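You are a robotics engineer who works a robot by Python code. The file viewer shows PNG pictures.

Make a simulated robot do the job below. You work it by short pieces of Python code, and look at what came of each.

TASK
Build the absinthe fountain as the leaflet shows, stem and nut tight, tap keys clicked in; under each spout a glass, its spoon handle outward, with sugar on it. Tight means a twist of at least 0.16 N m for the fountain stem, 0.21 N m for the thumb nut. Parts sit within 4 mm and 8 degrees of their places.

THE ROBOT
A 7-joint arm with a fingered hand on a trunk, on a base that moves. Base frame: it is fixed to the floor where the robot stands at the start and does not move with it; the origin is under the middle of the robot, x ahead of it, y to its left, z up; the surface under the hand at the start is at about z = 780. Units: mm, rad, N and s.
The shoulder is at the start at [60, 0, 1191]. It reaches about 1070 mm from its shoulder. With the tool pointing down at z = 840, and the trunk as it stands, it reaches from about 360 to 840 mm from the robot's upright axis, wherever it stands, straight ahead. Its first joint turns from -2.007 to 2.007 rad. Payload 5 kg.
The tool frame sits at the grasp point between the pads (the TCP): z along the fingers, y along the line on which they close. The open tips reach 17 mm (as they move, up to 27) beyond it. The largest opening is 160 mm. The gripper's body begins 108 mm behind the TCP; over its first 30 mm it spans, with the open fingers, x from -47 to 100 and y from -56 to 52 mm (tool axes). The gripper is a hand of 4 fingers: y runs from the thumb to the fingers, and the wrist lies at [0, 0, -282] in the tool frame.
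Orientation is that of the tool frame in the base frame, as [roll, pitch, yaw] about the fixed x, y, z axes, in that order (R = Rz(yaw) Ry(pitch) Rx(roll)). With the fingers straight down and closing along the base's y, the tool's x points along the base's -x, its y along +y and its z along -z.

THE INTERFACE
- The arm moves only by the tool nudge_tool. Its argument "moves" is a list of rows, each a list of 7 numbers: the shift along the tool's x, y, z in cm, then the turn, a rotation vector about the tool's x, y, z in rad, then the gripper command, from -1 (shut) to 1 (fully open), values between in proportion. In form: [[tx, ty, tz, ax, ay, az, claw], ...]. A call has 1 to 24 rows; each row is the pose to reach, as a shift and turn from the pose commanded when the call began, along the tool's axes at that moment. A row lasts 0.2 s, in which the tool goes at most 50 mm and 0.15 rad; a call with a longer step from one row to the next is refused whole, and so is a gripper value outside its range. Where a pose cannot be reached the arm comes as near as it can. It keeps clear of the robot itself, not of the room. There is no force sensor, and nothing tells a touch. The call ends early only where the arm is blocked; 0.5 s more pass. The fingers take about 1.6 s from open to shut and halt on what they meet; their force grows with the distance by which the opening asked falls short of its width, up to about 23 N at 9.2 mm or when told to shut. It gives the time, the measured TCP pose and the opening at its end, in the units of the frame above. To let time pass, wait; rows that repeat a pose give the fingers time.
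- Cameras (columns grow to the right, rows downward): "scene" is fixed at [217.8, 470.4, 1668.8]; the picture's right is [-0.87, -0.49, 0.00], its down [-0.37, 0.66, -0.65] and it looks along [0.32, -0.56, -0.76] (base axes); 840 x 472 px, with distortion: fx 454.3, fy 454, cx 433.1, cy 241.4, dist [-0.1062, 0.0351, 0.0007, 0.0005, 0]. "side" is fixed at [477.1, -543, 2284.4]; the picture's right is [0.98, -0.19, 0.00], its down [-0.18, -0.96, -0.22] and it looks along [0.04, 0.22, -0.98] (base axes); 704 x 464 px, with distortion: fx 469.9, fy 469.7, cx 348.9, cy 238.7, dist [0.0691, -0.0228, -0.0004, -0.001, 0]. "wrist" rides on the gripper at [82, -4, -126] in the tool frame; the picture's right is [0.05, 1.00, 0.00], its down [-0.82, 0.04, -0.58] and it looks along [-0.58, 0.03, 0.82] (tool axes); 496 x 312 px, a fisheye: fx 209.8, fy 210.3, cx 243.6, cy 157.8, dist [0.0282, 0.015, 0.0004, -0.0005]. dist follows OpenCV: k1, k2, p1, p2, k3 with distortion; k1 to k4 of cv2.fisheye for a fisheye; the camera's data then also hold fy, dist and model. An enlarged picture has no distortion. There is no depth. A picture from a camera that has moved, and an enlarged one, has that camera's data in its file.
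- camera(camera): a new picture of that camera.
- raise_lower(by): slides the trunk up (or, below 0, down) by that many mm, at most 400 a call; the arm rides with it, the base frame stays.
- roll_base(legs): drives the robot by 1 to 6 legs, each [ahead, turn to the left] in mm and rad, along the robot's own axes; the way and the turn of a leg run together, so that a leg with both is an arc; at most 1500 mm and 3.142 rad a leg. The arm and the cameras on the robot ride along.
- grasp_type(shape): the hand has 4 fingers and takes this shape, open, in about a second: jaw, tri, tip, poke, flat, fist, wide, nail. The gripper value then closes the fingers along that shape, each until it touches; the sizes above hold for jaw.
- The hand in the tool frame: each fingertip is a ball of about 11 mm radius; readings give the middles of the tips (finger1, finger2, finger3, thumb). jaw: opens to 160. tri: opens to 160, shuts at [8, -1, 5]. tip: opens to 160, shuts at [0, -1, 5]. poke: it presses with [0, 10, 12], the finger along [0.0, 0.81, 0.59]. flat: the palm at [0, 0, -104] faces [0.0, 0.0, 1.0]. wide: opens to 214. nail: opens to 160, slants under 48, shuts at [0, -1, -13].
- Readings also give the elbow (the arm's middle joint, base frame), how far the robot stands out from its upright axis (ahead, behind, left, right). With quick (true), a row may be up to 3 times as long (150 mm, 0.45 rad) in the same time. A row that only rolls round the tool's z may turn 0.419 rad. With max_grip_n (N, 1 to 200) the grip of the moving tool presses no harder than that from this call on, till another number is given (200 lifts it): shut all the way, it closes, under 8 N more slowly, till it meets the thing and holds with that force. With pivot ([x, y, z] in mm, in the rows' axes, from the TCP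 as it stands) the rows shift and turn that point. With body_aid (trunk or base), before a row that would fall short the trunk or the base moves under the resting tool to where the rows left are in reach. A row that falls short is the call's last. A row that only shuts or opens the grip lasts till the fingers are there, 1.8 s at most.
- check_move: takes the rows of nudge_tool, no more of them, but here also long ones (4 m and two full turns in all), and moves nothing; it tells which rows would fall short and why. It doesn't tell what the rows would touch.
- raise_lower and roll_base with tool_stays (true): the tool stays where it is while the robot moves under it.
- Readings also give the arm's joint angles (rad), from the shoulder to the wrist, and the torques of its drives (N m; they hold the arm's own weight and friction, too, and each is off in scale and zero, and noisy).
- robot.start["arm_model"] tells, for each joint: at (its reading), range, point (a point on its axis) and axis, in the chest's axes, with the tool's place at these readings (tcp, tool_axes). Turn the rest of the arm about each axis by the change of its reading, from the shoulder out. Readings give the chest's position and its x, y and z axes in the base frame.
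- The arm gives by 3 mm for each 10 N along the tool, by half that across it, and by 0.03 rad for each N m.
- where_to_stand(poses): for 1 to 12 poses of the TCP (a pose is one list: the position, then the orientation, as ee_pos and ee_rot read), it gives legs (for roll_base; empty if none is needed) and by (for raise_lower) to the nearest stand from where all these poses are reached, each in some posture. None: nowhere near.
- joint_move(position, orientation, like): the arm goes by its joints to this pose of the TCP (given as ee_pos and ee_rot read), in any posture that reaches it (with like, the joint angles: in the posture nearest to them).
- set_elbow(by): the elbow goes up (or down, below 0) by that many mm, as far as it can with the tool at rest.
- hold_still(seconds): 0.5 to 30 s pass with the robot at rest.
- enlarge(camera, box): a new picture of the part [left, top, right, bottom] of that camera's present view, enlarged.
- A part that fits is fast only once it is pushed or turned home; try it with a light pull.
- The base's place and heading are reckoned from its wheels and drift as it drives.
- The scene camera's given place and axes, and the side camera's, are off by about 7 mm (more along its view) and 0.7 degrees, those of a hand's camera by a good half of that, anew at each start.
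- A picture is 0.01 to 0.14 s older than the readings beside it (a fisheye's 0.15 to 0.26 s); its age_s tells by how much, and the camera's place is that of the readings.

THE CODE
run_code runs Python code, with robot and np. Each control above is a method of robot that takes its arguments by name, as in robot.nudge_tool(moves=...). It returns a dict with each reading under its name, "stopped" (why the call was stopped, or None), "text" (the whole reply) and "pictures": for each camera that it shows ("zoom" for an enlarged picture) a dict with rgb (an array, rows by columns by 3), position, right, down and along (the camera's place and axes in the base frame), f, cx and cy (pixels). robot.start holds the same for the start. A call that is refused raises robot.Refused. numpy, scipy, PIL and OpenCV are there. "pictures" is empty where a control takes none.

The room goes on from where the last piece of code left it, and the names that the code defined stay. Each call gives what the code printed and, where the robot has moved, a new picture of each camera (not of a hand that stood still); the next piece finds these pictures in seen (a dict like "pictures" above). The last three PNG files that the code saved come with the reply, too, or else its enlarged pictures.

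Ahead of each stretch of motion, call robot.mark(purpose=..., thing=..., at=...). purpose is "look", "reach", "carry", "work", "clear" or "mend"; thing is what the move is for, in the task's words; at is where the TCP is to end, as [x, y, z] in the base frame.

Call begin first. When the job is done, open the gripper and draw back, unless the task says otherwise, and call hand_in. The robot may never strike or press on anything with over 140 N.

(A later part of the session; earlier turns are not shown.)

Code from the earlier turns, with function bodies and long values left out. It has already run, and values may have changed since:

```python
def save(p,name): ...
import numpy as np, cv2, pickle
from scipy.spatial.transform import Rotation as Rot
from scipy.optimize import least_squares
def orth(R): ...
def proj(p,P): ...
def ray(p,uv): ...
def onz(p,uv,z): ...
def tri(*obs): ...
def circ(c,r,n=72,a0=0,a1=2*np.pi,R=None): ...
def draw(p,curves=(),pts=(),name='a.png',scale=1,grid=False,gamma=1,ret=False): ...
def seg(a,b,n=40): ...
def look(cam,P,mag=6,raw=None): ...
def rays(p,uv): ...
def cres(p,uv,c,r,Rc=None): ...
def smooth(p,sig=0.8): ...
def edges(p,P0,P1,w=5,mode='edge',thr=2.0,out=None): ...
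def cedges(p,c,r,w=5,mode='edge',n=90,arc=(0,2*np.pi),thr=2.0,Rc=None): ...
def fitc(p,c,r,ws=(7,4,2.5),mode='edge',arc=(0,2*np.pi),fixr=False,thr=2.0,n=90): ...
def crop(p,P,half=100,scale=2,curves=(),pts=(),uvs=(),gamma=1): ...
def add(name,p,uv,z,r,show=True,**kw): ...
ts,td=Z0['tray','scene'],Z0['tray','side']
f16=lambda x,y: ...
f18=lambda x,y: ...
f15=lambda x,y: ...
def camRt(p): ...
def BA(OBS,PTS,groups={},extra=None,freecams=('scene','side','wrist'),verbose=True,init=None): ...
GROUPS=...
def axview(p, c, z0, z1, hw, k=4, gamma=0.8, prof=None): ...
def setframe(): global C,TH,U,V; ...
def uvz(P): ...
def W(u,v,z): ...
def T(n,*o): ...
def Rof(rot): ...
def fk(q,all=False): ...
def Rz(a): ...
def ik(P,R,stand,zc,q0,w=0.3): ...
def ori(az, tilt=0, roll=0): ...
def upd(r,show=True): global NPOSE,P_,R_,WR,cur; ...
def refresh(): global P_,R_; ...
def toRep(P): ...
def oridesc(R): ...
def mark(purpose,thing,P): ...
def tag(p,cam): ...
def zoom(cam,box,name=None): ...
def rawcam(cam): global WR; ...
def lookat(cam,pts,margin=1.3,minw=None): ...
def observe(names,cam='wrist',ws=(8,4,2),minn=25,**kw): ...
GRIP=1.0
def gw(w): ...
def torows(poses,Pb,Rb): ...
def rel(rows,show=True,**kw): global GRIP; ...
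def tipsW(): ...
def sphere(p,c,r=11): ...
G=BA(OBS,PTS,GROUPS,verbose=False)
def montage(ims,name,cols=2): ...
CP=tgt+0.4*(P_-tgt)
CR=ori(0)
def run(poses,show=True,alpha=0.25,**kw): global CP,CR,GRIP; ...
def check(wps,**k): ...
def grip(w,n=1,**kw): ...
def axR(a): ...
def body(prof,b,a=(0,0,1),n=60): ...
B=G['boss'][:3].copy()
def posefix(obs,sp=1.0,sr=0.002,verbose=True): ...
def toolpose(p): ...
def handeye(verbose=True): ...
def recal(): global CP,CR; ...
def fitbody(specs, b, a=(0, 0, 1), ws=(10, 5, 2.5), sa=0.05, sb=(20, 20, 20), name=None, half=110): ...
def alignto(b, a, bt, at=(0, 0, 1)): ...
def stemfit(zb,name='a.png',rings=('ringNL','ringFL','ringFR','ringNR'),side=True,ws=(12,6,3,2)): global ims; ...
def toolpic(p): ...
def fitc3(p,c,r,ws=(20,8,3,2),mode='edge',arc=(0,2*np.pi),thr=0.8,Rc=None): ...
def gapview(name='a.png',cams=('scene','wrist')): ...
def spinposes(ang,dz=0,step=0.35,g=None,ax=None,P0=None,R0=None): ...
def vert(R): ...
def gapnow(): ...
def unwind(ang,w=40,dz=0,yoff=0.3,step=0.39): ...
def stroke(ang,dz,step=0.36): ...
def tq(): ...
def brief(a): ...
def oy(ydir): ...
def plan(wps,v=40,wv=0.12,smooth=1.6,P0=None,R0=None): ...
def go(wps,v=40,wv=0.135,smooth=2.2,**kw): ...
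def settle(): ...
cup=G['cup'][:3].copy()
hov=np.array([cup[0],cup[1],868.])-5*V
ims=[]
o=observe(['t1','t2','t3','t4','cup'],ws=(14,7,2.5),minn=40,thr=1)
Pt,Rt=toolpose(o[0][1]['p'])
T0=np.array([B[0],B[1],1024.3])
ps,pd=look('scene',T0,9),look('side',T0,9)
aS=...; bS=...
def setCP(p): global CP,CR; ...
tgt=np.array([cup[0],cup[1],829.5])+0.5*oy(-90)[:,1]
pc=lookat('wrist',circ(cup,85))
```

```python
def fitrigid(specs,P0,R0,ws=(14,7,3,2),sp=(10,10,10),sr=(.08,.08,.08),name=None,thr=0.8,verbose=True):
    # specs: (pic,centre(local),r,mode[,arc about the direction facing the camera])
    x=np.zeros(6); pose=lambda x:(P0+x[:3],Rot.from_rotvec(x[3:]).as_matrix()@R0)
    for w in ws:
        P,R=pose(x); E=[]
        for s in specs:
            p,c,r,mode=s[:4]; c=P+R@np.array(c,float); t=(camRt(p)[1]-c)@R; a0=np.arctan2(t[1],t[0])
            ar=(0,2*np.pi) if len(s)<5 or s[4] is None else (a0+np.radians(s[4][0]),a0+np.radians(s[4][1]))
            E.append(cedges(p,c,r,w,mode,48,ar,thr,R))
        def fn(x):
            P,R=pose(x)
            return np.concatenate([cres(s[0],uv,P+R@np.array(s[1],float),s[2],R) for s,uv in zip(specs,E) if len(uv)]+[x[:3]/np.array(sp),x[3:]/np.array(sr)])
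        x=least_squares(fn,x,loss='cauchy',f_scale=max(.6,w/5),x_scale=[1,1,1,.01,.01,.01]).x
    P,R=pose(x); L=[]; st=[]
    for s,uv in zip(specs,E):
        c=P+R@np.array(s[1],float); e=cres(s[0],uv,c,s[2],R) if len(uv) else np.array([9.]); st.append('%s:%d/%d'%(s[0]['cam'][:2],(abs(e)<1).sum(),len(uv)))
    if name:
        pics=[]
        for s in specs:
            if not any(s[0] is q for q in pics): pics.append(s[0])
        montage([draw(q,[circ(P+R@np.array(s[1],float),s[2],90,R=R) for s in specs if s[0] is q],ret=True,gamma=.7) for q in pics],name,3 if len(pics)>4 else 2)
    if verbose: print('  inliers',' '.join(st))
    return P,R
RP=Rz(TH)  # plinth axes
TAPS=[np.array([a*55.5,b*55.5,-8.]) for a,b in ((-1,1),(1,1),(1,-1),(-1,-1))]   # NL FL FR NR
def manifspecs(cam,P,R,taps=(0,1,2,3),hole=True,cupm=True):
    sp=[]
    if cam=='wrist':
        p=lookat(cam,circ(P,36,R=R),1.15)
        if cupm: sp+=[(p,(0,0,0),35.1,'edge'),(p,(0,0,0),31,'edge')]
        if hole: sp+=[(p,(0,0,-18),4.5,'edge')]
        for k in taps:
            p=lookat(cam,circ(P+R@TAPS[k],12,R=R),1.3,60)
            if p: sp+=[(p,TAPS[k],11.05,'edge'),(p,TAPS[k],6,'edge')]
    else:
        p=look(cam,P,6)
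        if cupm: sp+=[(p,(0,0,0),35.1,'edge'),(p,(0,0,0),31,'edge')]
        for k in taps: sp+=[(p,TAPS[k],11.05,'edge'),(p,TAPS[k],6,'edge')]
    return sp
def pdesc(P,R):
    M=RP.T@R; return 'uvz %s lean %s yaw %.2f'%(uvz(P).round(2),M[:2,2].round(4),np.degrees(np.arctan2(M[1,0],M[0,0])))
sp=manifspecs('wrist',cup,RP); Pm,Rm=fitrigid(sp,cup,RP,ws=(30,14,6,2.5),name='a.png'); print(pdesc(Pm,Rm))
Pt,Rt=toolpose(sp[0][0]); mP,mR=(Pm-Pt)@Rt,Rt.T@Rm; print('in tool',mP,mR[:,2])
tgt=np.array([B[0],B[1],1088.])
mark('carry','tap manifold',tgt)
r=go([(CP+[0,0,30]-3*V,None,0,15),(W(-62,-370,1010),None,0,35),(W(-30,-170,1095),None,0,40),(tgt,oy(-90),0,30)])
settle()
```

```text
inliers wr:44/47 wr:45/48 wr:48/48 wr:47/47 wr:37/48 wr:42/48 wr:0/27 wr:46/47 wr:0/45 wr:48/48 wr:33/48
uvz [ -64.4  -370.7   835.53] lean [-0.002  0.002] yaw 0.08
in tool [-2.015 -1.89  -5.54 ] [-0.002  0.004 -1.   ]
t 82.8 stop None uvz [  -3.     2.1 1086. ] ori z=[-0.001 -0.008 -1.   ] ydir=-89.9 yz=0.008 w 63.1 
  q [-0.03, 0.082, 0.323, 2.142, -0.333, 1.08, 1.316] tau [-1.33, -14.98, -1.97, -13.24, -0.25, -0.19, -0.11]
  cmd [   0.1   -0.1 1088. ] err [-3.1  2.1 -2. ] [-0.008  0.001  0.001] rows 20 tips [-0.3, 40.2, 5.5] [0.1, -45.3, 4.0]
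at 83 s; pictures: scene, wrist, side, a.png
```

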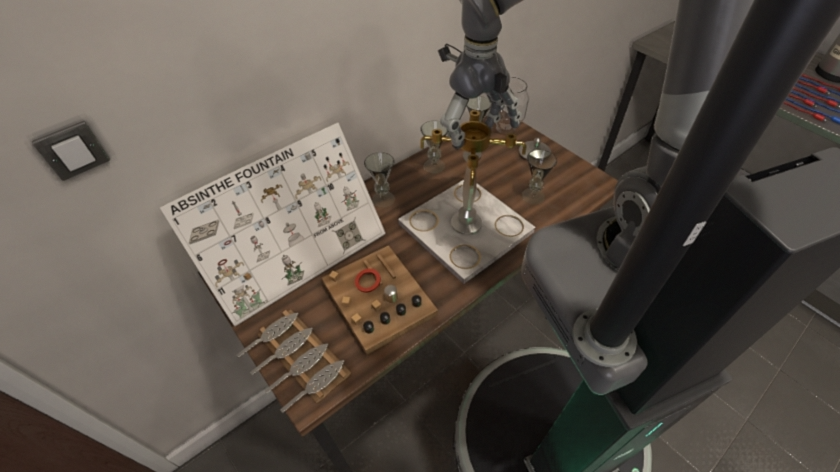

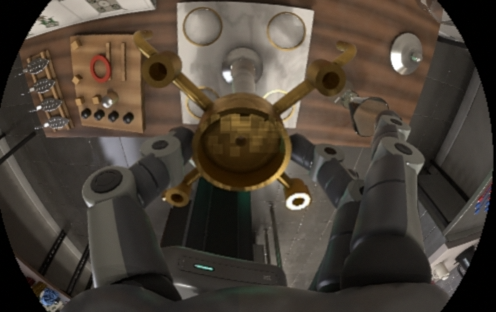

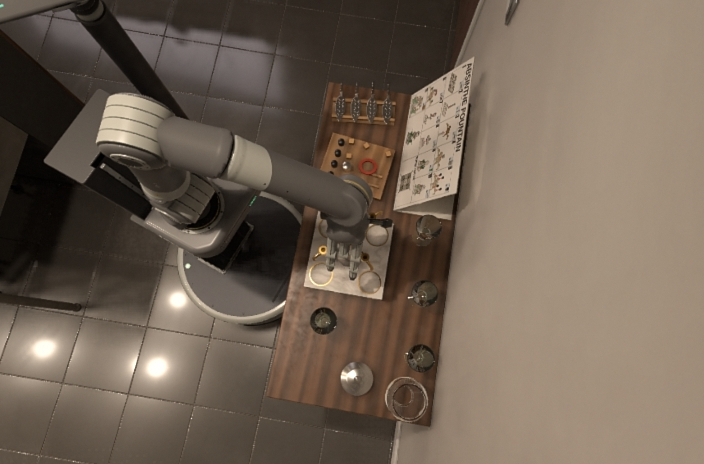

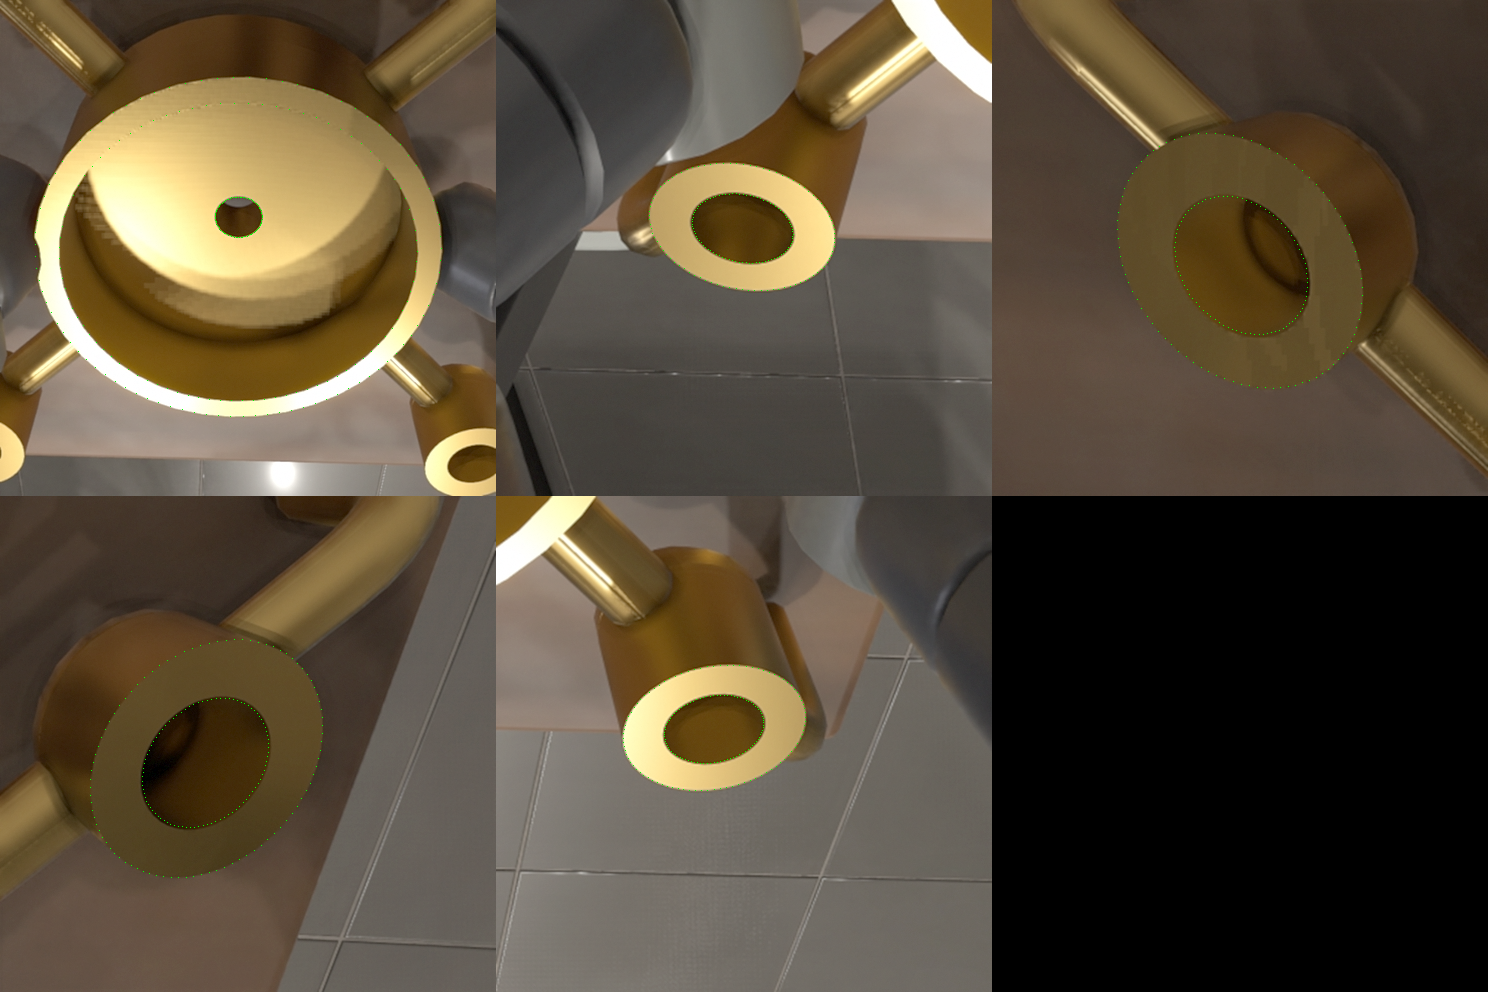

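```python
ims=[]; o=observe(['ringFL','ringFR','lid'],ws=(14,6,2),minn=40); posefix(o)
Pt,Rt=toolpose(o[0][1]['p']); print(uvz(Pt),oridesc(Rt))
Pm,Rm=Pt+Rt@mP,Rt@mR
sp=manifspecs('wrist',Pm,Rm); Pm,Rm=fitrigid(sp,Pm,Rm,ws=(30,14,6,2.5)); print('wrist',pdesc(Pm,Rm)); mP,mR=(Pm-Pt)@Rt,Rt.T@Rm; print(mP,mR[:,2])
sp2=manifspecs('scene',Pm,Rm)+manifspecs('side',Pm,Rm,taps=(2,3),cupm=False)
P2,R2=fitrigid(sp2,Pm,Rm,ws=(7,4,2.5),name='a.png',sr=(.01,.01,.01)); print('fixed',pdesc(P2,R2))
```

```text
ringFL wrist d [0.4 0.2] dr -0.04 90 0.12
ringFR wrist d [0.4 0.2] dr 0.02 90 0.14
lid wrist d [1.5 1.2] dr 0.12 84 0.17
posefix p29 [-0.5  0.2 -0.1 -0.5  1.   2. ] rms 0.44
[  -2.927    1.965 1086.607] z=[-0.    -0.008 -1.   ] ydir=-89.9 yz=0.008
  inliers wr:40/45 wr:41/47 wr:29/39 wr:47/48 wr:18/48 wr:46/47 wr:0/35 wr:48/48 wr:2/36 wr:48/48 wr:37/48
wrist uvz [  -3.58    3.91 1092.07] lean [-0.001 -0.004] yaw -0.16
[-0.65  -1.905 -5.472] [-0.001  0.012 -1.   ]
  inliers sc:43/46 sc:37/43 sc:45/46 sc:48/48 sc:43/45 sc:48/48 sc:38/42 sc:48/48 sc:46/47 sc:48/48 si:41/44 si:46/46 si:39/41 si:48/48
fixed uvz [  -3.38    3.51 1091.85] lean [-0.003 -0.004] yaw -0.14
at 83 s; pictures: a.png
```

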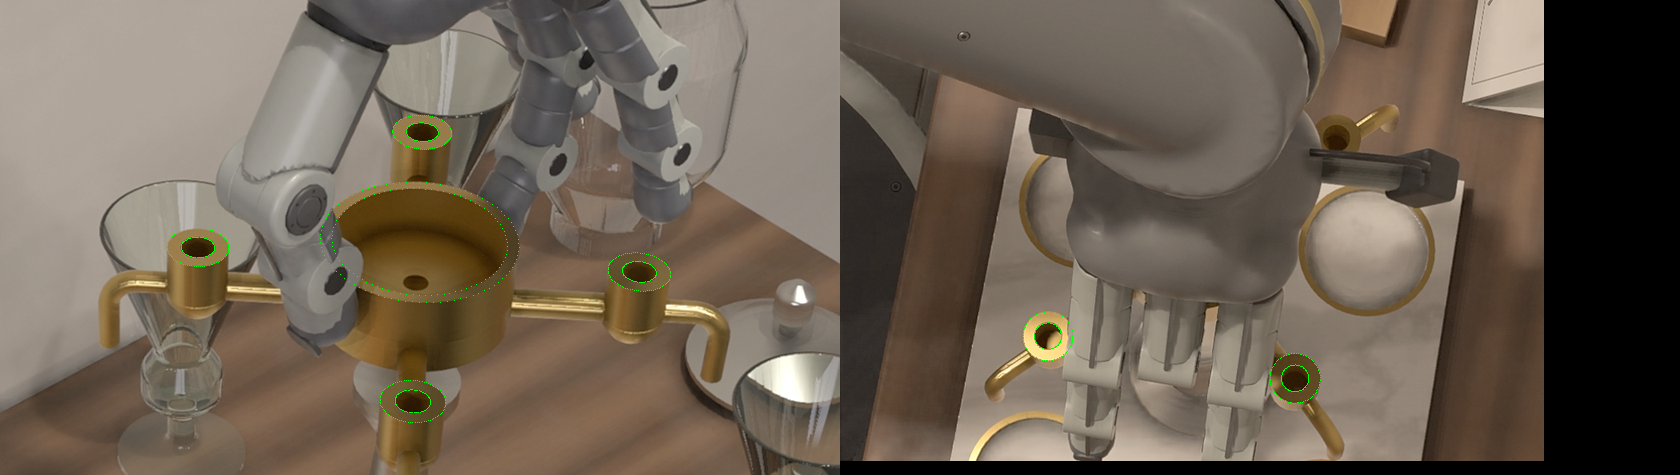

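```python
AX0=W(0.3,0,0)   # the stud's axis
def moveheld(Pm,Rm,Pt_,Rt_):
    dR=Rt_@Rm.T; return np.array(Pt_)+dR@(CP-Pm),dR@CR
setCP(o[0][1]['p']); Pm=(Pm+P2)/2
Pn,Rn=moveheld(Pm,R2,AX0+[0,0,1086.5],RP)
mark('carry','tap manifold',Pn-[0,0,30])
r=go([(Pn,Rn,0,6)],alpha=0)
Pm,Rm=AX0+[0,0,1086.5],RP
sp2=manifspecs('scene',Pm,Rm)+manifspecs('side',Pm,Rm,taps=(2,3),cupm=False)
P2,R2=fitrigid(sp2,Pm,Rm,ws=(7,4,2.5),sr=(.01,.01,.01)); print('fixed',pdesc(P2,R2))
e=P2-32*R2[:,2]-AX0; e[2]=0; print('offset at the hole',uvz(C+e))
```

```text
t 84.3 stop None uvz [   3.    -1.7 1081.8] ori z=[-0.001 -0.006 -1.   ] ydir=-89.8 yz=0.006 w 63.1 
  q [-0.026, 0.103, 0.318, 2.129, -0.339, 1.072, 1.314] tau [-2.33, -15.33, -1.81, -14.06, -0.23, -0.08, 0.07]
  cmd [   0.8   -1.8 1081.2] err [2.2 0.1 0.6] [ 0.006 -0.002 -0.001] rows 4 tips [-0.3, 40.2, 5.5] [0.1, -45.3, 4.0]
  inliers sc:42/45 sc:37/41 sc:45/47 sc:48/48 sc:44/46 sc:48/48 sc:34/44 sc:48/48 sc:46/47 sc:48/48 si:42/45 si:45/46 si:39/40 si:48/48
fixed uvz [   2.55   -0.82 1088.05] lean [ 0.002 -0.004] yaw -0.13
offset at the hole [ 2.178 -0.687  0.   ]
at 84 s; pictures: scene, wrist, side, 270_zoom.png, 271_zoom.png
```

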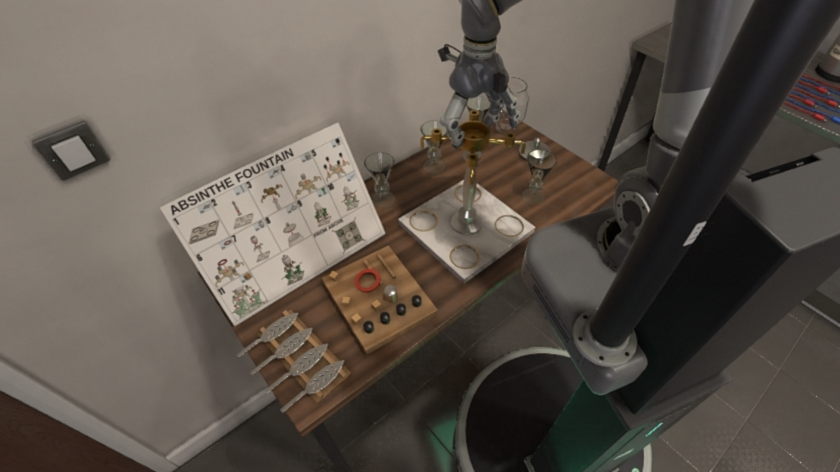

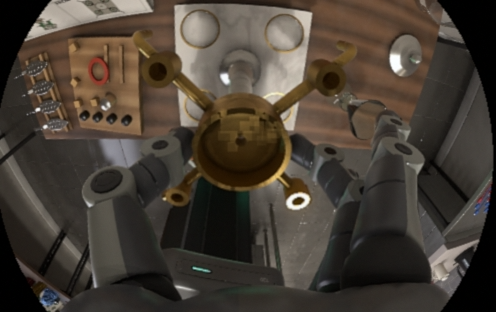

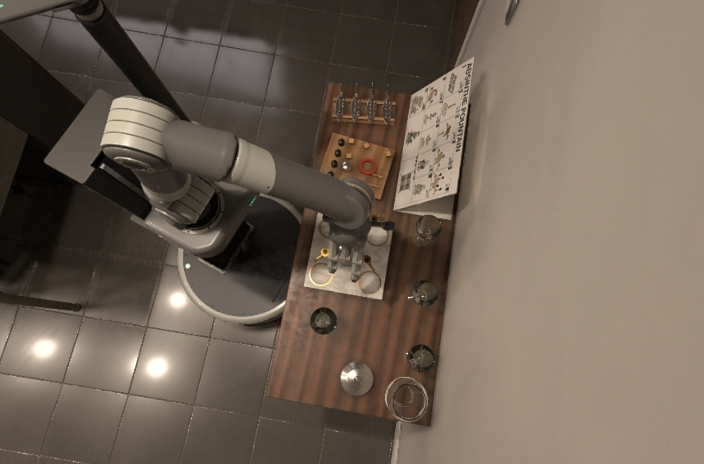

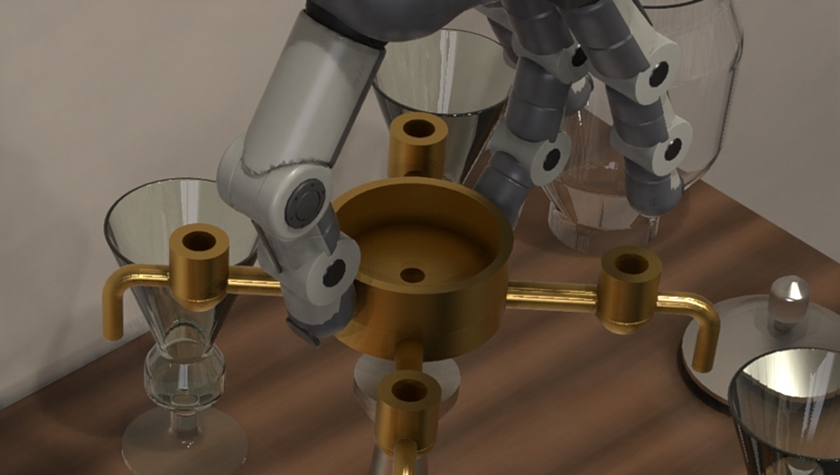

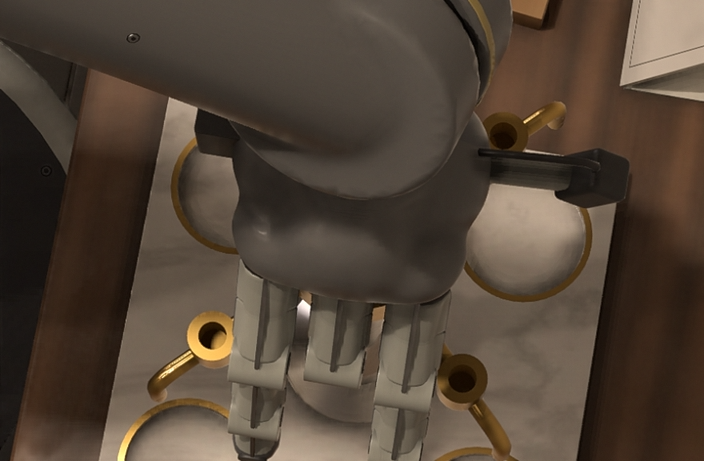

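```python
def manifnow(z,taps=(2,3),name=None):
    Pm,Rm=AX0+[0,0,z],RP
    sp2=manifspecs('scene',Pm,Rm)+manifspecs('side',Pm,Rm,taps=taps,cupm=False)
    P2,R2=fitrigid(sp2,Pm,Rm,ws=(10,5,2.5),sr=(.02,.02,.02),name=name); print('fixed',pdesc(P2,R2)); return P2,R2
p1=CP-0.8*e
r=go([(p1-[0,0,1],None,0,3),(p1-[0,0,11],None,0,4)],alpha=0)
P2,R2=manifnow(1077,name='a.png')
```

```text
t 85.9 stop None uvz [   0.7   -2.8 1072.5] ori z=[ 0.    -0.006 -1.   ] ydir=-89.8 yz=0.006 w 62.7 
  q [-0.028, 0.113, 0.316, 2.149, -0.332, 1.035, 1.33] tau [-1.61, -14.6, -1.85, -13.73, -0.4, -0.07, -0.09]
  cmd [  -0.9   -1.2 1070.2] err [ 1.6 -1.6  2.3] [ 0.006 -0.003 -0.001] rows 6 tips [-0.3, 40.2, 5.5] [0.1, -45.3, 4.0]
  inliers sc:40/43 sc:36/43 sc:42/47 sc:48/48 sc:46/46 sc:48/48 sc:46/48 sc:48/48 sc:48/48 sc:48/48 si:42/45 si:44/45 si:39/42 si:47/48
fixed uvz [  -0.15   -1.11 1076.5 ] lean [-0.007 -0.004] yaw -0.09
at 86 s; pictures: scene, wrist, side, a.png
```

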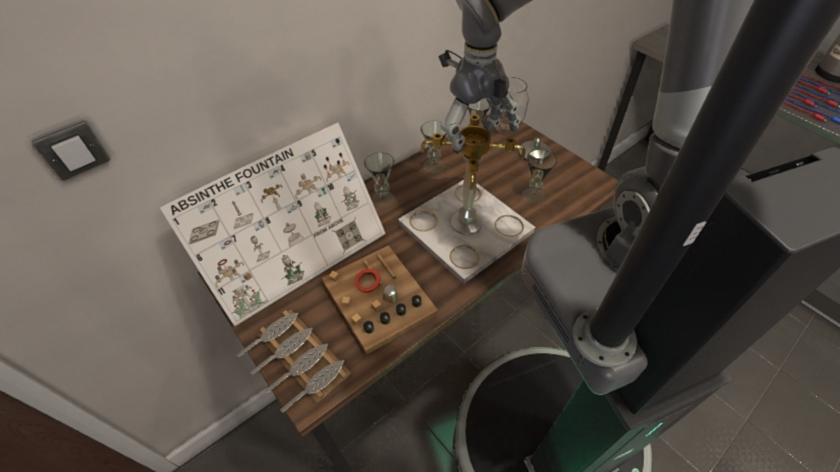

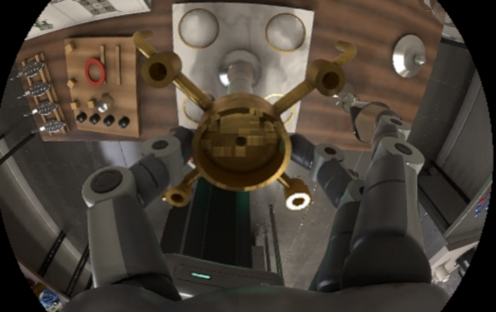

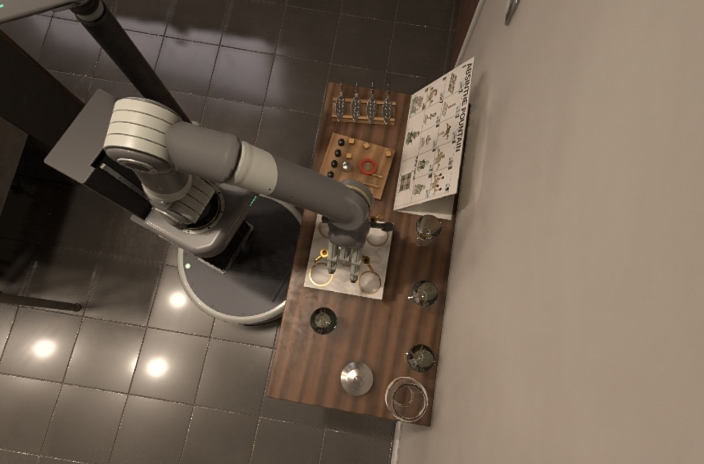

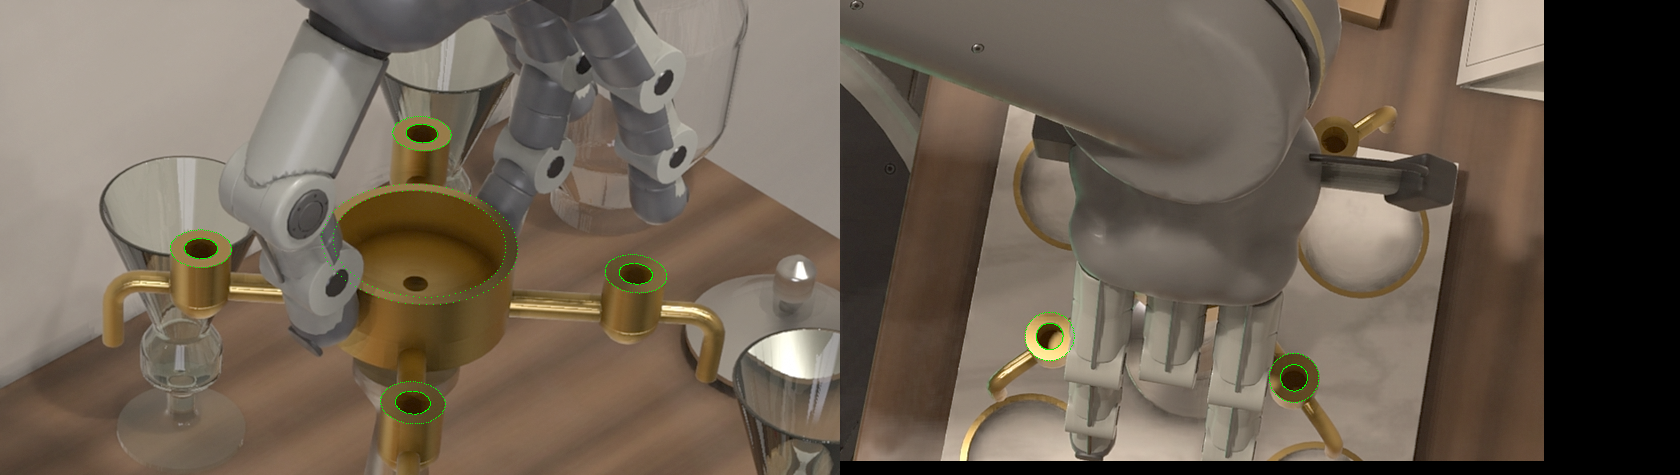

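```python
p1=CP+0.7*V+0.3*U
r=go([(p1-[0,0,12],None,0,6),(p1-[0,0,20.5],None,0,3)],alpha=0)
P2,R2=manifnow(1057.5)
pc=lookat('wrist',circ(P2,36),1.15); montage([pc['rgb'],look('scene',P2-[0,0,20],7)['rgb']],'a.png')
```

```text
t 87.8 stop None uvz [   3.2   -2.3 1050.9] ori z=[ 0.    -0.006 -1.   ] ydir=-89.8 yz=0.006 w 62.9 
  q [-0.037, 0.152, 0.314, 2.168, -0.332, 0.97, 1.368] tau [-1.81, -15.96, -1.36, -13.29, -0.37, -0.2, 0.05]
  cmd [  -0.6   -0.5 1049.7] err [ 3.8 -1.8  1.2] [ 0.006 -0.003 -0.001] rows 8 tips [-0.3, 40.2, 5.5] [0.1, -45.3, 4.0]
  inliers sc:38/43 sc:38/45 sc:39/43 sc:48/48 sc:46/47 sc:48/48 sc:45/46 sc:48/48 sc:46/47 sc:48/48 si:41/45 si:46/47 si:39/42 si:48/48
fixed uvz [   1.2    -0.03 1056.23] lean [-0.    -0.005] yaw -0.04
at 88 s; pictures: scene, wrist, side, a.png
```

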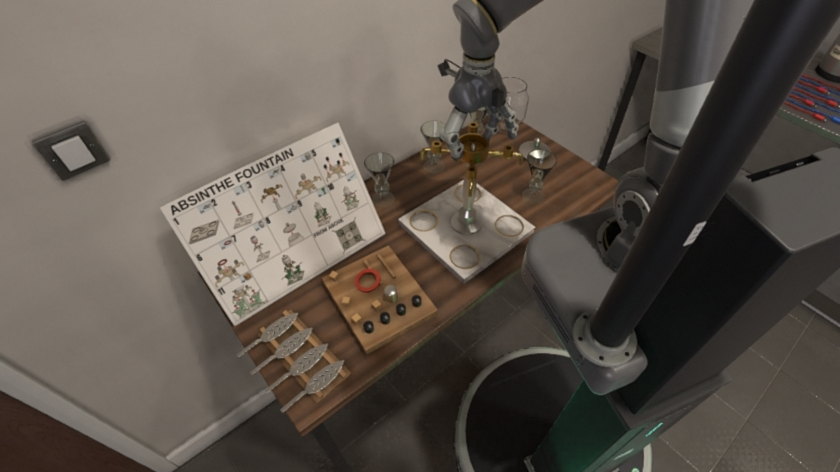

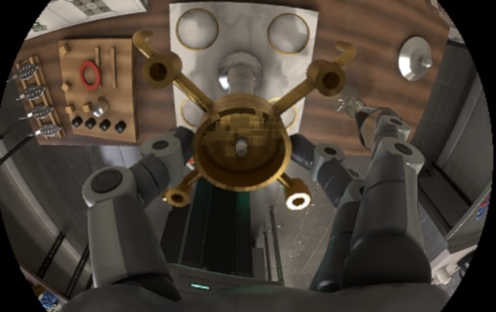

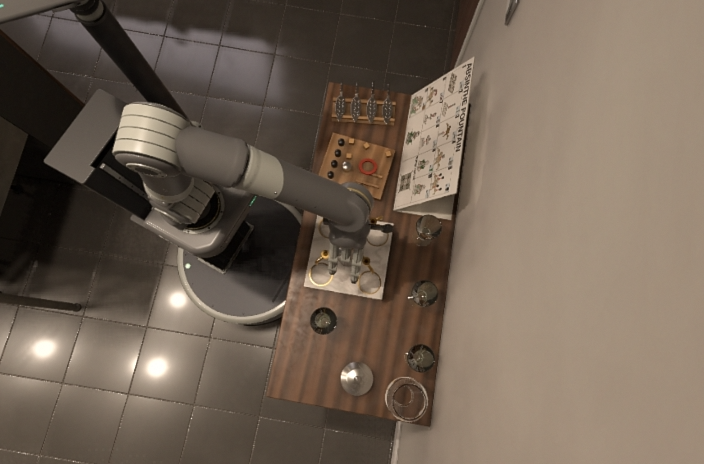

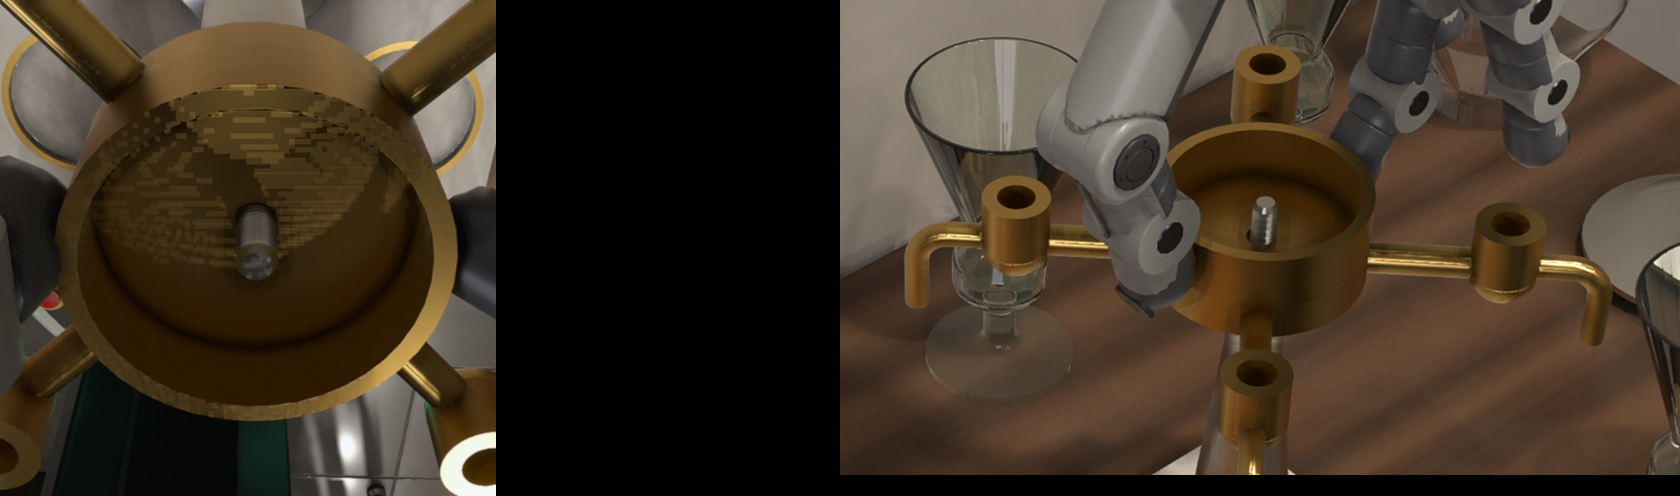

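```python
run([(CP-[0,0,1.5]-0.7*U,CR,-1)],alpha=0,show=False)
mark('clear','tap manifold',CP+[0,0,50])
r=grip(86,show=False)
P2,R2=manifnow(1056)
# commanded estimate back on the readings, orientation averaged
CP=P_.copy(); CR=Rot.from_matrix(np.array([CR,R_])).mean().as_matrix()
NUT=tri((ts,f16(835,295)),(td,f18(542,471)))[0]; print(uvz(NUT))
hov=np.array([NUT[0],NUT[1],868.])
mark('reach','thumb nut',hov)
r=go([(CP+[0,0,50],None,86,25),(W(-40,210,1085),oy(-20),50),(hov+[0,0,50],oy(45),44),(hov,None,44,20)])
```

```text
inliers sc:38/40 sc:46/48 sc:42/44 sc:48/48 sc:46/47 sc:48/48 sc:45/47 sc:48/48 sc:46/47 sc:48/48 si:41/44 si:46/47 si:40/42 si:48/48
fixed uvz [   1.     -0.1  1055.87] lean [-0.001  0.001] yaw 0.01
[-57.127 286.586 830.512]
t 95.4 stop None uvz [-56.6 287.4 867.6] ori z=[-0.006  0.002 -1.   ] ydir=45.2 yz=-0.003 w 44.5 
  q [-0.522, 0.686, 0.565, 2.107, -0.867, 0.632, 0.319] tau [-2.26, -19.83, 2.4, -6.99, -0.25, -0.26, -0.07]
  cmd [-57.1 286.6 868. ] err [ 0.5  0.8 -0.4] [0.002 0.006 0.003] rows 25 tips [0.6, 33.2, 6.4] [-0.2, -34.0, 4.3]
at 95 s; pictures: scene, wrist, side, 286_zoom.png, 287_zoom.png
```

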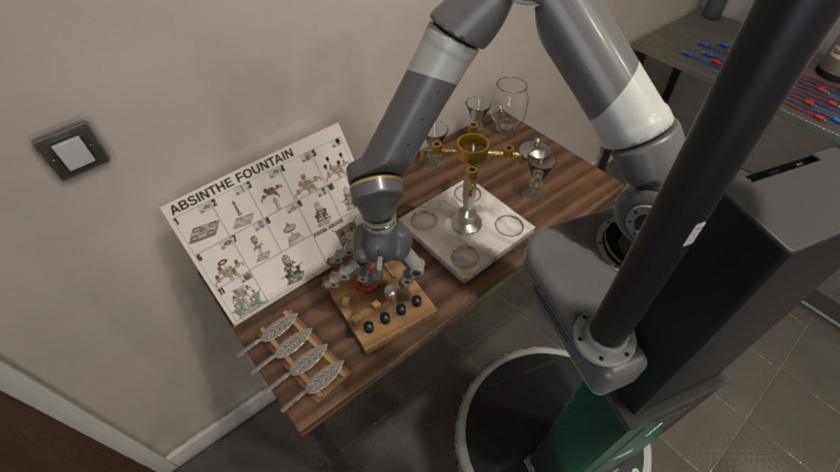

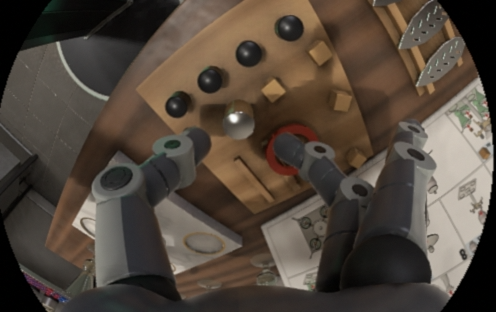

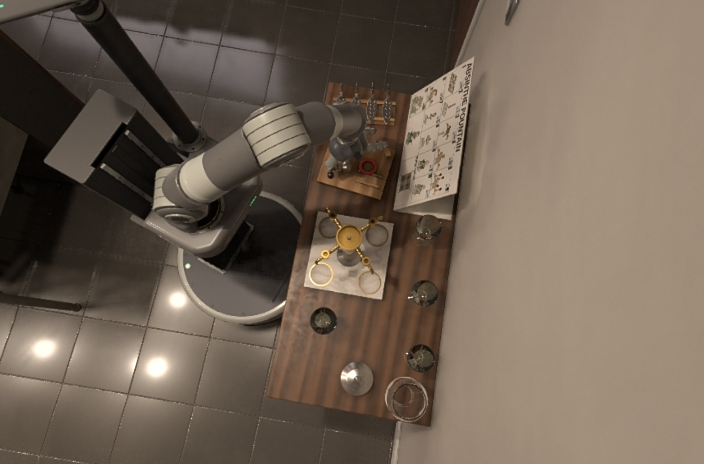

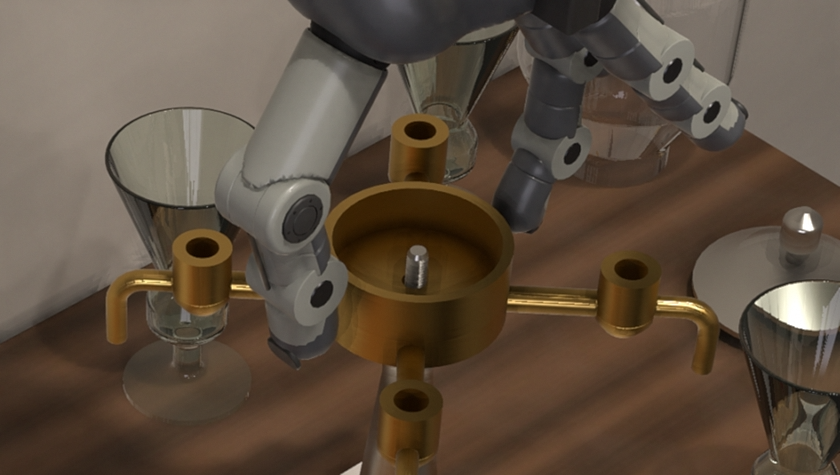

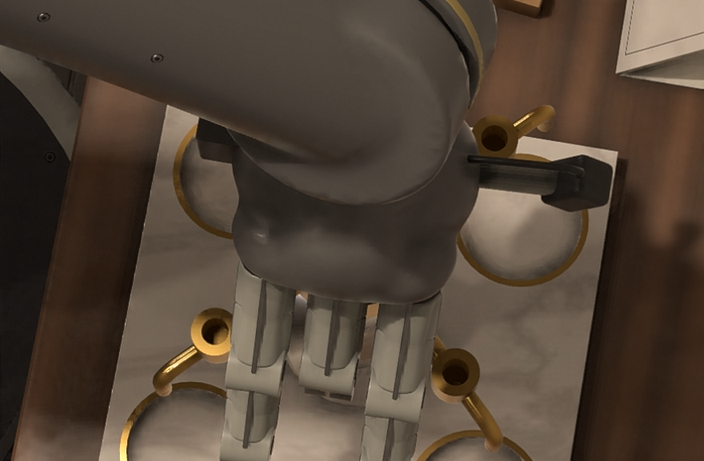

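```python
PM,RM=manifnow(1056,taps=(0,1,2,3))
pd=look('side',PM,12); x=fitc(pd,[PM[0],PM[1],1052],3,ws=(5,3,2),thr=.8); print('stud tip',uvz(x['c']),x['r'],x['n'])
KEY=[tri((ts,f16(*a)),(td,f18(*b)))[0] for a,b in [((622,630),(483,216)),((780,545),(445,330)),((933,462),(406,446)),((1082,380),(367,563))]]
ZT=800.6
def cylfit(pics,c,r,h,z0,name=None,ws=(6,3,2),top=True):
    sp=[]
    for p in pics:
        sp+=[(p,(0,0,0),r,'edge',(-80,80)),(p,(0,0,h),r,'edge',(100,260))]
    return fitrigid(sp,np.array([c[0],c[1],z0]),np.eye(3),ws=ws,sr=(1e-4,)*3,name=name)[0]
for i,k in enumerate(KEY):
    b=cylfit([ts,td],k,11,17.5,ZT); print('key',i,uvz(b).round(2)); KEY[i]=b
NB=cylfit([ts,td],NUT,13.7,30,ZT); print('nut',uvz(NB))
pn=lookat('wrist',np.vstack([circ(NB,15),circ(NB+[0,0,30],15)]))
pk=lookat('wrist',np.array(KEY),1.5)
montage([draw(pn,body([(0,14),(18,14),(30,13.7)],NB),ret=True,gamma=.7,scale=1.5),draw(pk,sum([body([(0,11),(17.5,11)],k) for k in KEY],[]),ret=True,gamma=.6,scale=1.5)],'a.png')
```

```text
inliers sc:48/48 sc:48/48 sc:48/48 sc:48/48 sc:47/48 sc:48/48 sc:46/47 sc:48/48 sc:48/48 sc:48/48 si:47/48 si:48/48 si:45/46 si:48/48 si:44/46 si:48/48 si:48/48 si:46/46
fixed uvz [   0.93   -0.02 1055.96] lean [-0.001  0.001] yaw 0.02
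stud tip [   0.456   -0.05  1052.   ] 3.0197400890479216 90
  inliers sc:46/48 sc:48/48 si:42/45 si:48/48
key 0 [-91.04 372.63 800.92]
  inliers sc:48/48 sc:46/48 si:42/45 si:47/48
key 1 [-96.13 332.64 800.95]
  inliers sc:47/47 sc:46/48 si:43/43 si:48/48
key 2 [-101.21  292.66  800.92]
  inliers sc:45/45 sc:43/48 si:39/44 si:48/48
key 3 [-106.3   252.67  800.88]
  inliers sc:38/40 sc:45/48 si:41/45 si:44/48
nut [-57.38  286.232 800.44 ]
at 95 s; pictures: a.png
```

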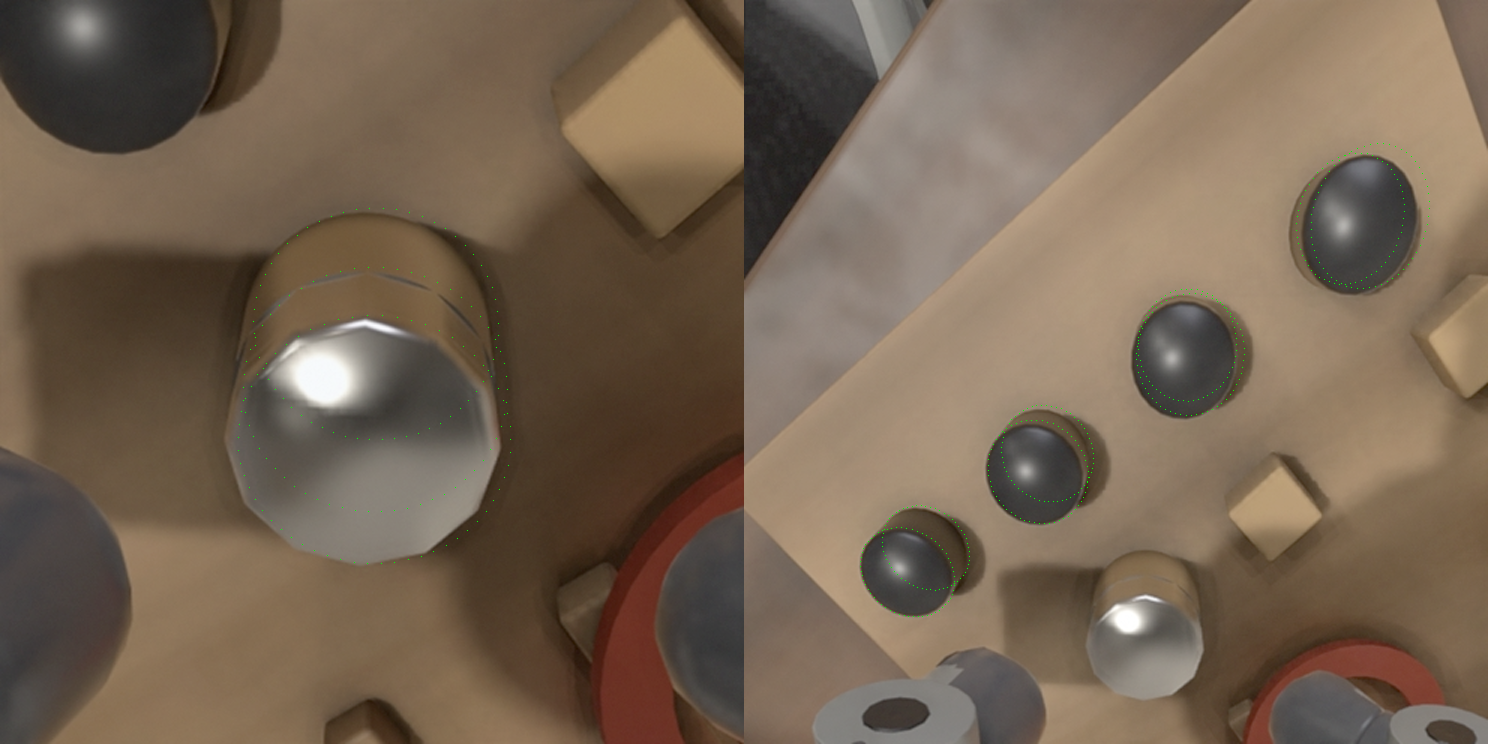

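```python
nb=cylfit([pn],NB,13.7,30,NB[2],ws=(14,7,3)); print(uvz(nb))
nb=fitrigid([(pn,(0,0,30),13.65,'edge',None),(pn,(0,0,0),13.8,'edge',(-70,70))],NB,np.eye(3),ws=(14,7,3),sr=(1e-4,)*3,sp=(5,5,.3))[0]; print(uvz(nb))
CP=(CP+P_)/2
tgt=np.array([nb[0],nb[1],nb[2]+30.5])+0.5*oy(60)[:,1]
mark('reach','thumb nut',tgt)
r=go([(tgt+[0,0,16],oy(60),40,12),(tgt,None,40,10)])
r=grip(0)
def nutintool(name='a.png'):
    p=lookat('wrist',[P_+R_@[0,-30,10],P_+R_@[0,30,10]]); q=toolpic(p); F=np.diag([1.,-1,-1])
    P,R=fitrigid([(q,(0,0,30),13.65,'edge',None),(q,(0,0,0),13.8,'edge',(-70,70)),(q,(0,0,18.3),13.8,'dark',(-60,60))],np.array([0,-.5,30.]),F,ws=(20,10,4,2.5),sr=(.05,.05,1e-4),sp=(5,5,3),name=name)
    print('nut base in tool',P.round(2),'top',(P+30*R[:,2]).round(2)); return P,R
nP,nR=nutintool('b.png')
tgt=AX0+[0,0,1056+30+3]
mark('carry','thumb nut',tgt)
r=go([(CP+[0,0,30],None,0,15),(W(-55,275,1000),oy(100),0),(W(-40,190,1120),oy(135),0),(tgt+[0,0,18],oy(182),0,35),(tgt,None,0,12)])
settle()
```

```text
inliers wr:38/46 wr:39/48
[-57.788 284.97  799.303]
  inliers wr:22/39 wr:40/46
[-57.776 284.962 799.594]
t 96.9 stop None uvz [-59.3 285.3 829.3] ori z=[-0.005 -0.    -1.   ] ydir=59.8 yz=-0.003 w 42.0 
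  q [-0.538, 0.773, 0.541, 2.1, -0.988, 0.581, 0.188] tau [-2.04, -21.3, 2.62, -6.34, -0.29, -0.31, -0.08]
  cmd [-57.5 285.4 830.1] err [-1.8 -0.1 -0.8] [-0.     0.005 -0.004] rows 6 tips [-0.1, 30.0, 6.0] [0.2, -32.8, 4.1]
t 98.2 stop None uvz [-59.4 285.3 829.2] ori z=[-0.005 -0.    -1.   ] ydir=59.8 yz=-0.003 w 24.7 
  q [-0.539, 0.773, 0.541, 2.1, -0.988, 0.579, 0.19] tau [-2.29, -22.05, 2.68, -7.15, -0.3, -0.22, -0.05]
  cmd [-58.  285.4 829.9] err [-1.5 -0.  -0.7] [-0.     0.004 -0.003] rows 1 tips [0.5, 21.0, 5.2] [0.8, -24.0, 4.4]
  inliers to:26/43 to:44/46 to:38/44
nut base in tool [-2.11 -0.58 27.13] top [-2.2  -0.43 -2.86]
t 102.9 stop None uvz [  -1.4   -0.6 1085.8] ori z=[ 0.     0.006 -1.   ] ydir=-178.0 yz=-0.001 w 24.5 
  q [0.969, 0.618, 1.602, 2.135, -1.065, 1.339, -2.92] tau [-1.17, -10.36, 6.04, -10.93, -0.26, -0.05, -0.09]
  cmd [   0.3    0.  1089. ] err [-1.7 -0.6 -3.2] [ 0.006 -0.     0.001] rows 22 tips [0.0, 21.2, 5.6] [-0.4, -22.7, 2.8]
at 103 s; pictures: scene, wrist, side, b.png
```

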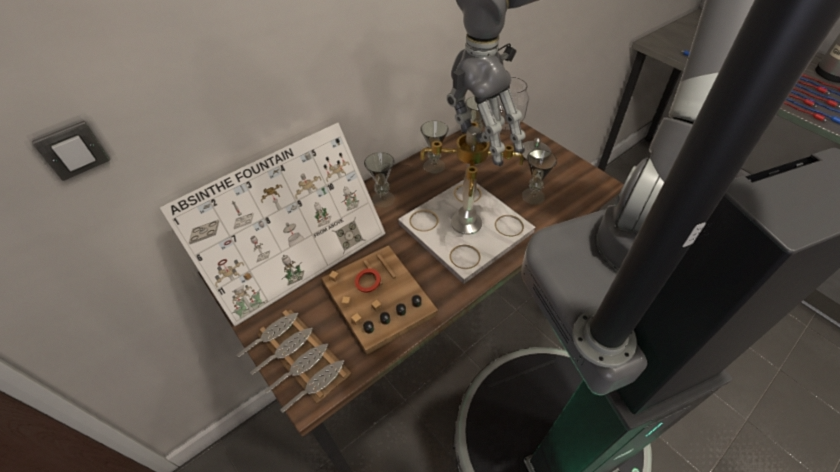

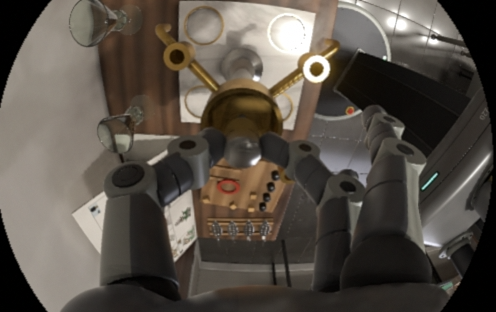

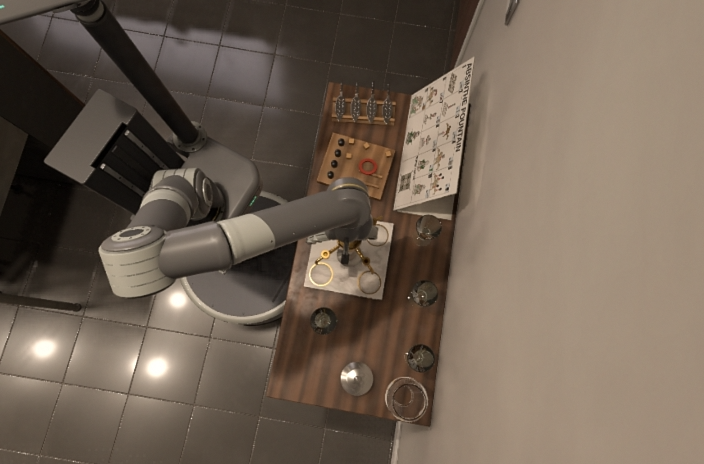

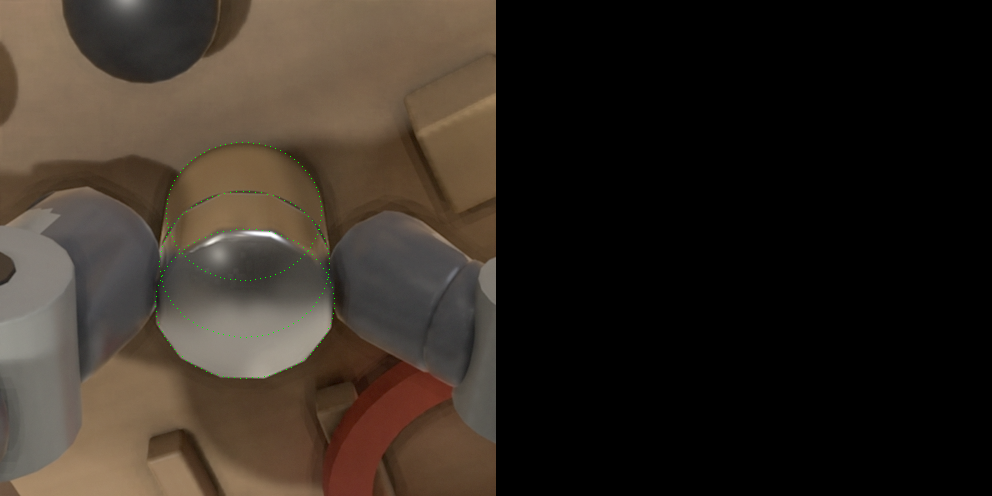

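```python
def setmanif(P,R):
    global PM,RM
    PM,RM=P,R
    for k,n in enumerate(('tNL','tFL','tFR','tNR')): G[n]=np.r_[P+R@TAPS[k],11.05]
    G['cupin']=np.r_[P,31.]; G['cupout']=np.r_[P,35.1]
setmanif(PM,RM)
ims=[]; o=observe(['tFR','tNR','ringFR','cupout','gB'],ws=(16,7,2.5),minn=30,thr=1); posefix(o,sp=1.5,sr=.003)
Pt,Rt=toolpose(o[0][1]['p']); print(uvz(Pt),oridesc(Rt))
nP,nR=nutintool('b.png')
b=Pt+Rt@nP; print('nut base',uvz(b))
pw=lookat('wrist',[P_+R_@[0,-40,25],P_+R_@[0,40,25]]); ps=look('scene',b,10); pd=look('side',b,10)
NUTP=[(0,13.8),(18.3,13.8),(30,13.65)]
cv=body(NUTP,b,Rt@nR[:,2])+body([(1038,4),(1052,3)],AX0)
montage([draw(q,cv,ret=True,gamma=.6) for q in (ps,pw,pd)],'a.png')
```

```text
tFR wrist d [0.4 1.6] dr -0.0 90 0.18
tNR wrist d [0.2 1.7] dr 0.1 90 0.22
ringFR wrist d [0.2 1.7] dr 0.04 90 0.13
cupout wrist d [0.4 1.8] dr 0.05 53 0.27
gB wrist d [0.2 1.6] dr 0.05 87 0.27
posefix p39 [-0.  -1.5 -0.6  0.3 -0.4 -0.5] rms 0.36
[  -1.206   -2.143 1085.642] z=[ 0.001  0.006 -1.   ] ydir=-178.1 yz=-0.001
  inliers to:9/19 to:17/34 to:21/29
nut base in tool [ 2.62 -0.82 10.33] top [ 13.28  -3.72 -17.56]
nut base [  -0.289   -4.678 1075.294]
at 103 s; pictures: b.png, a.png
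```

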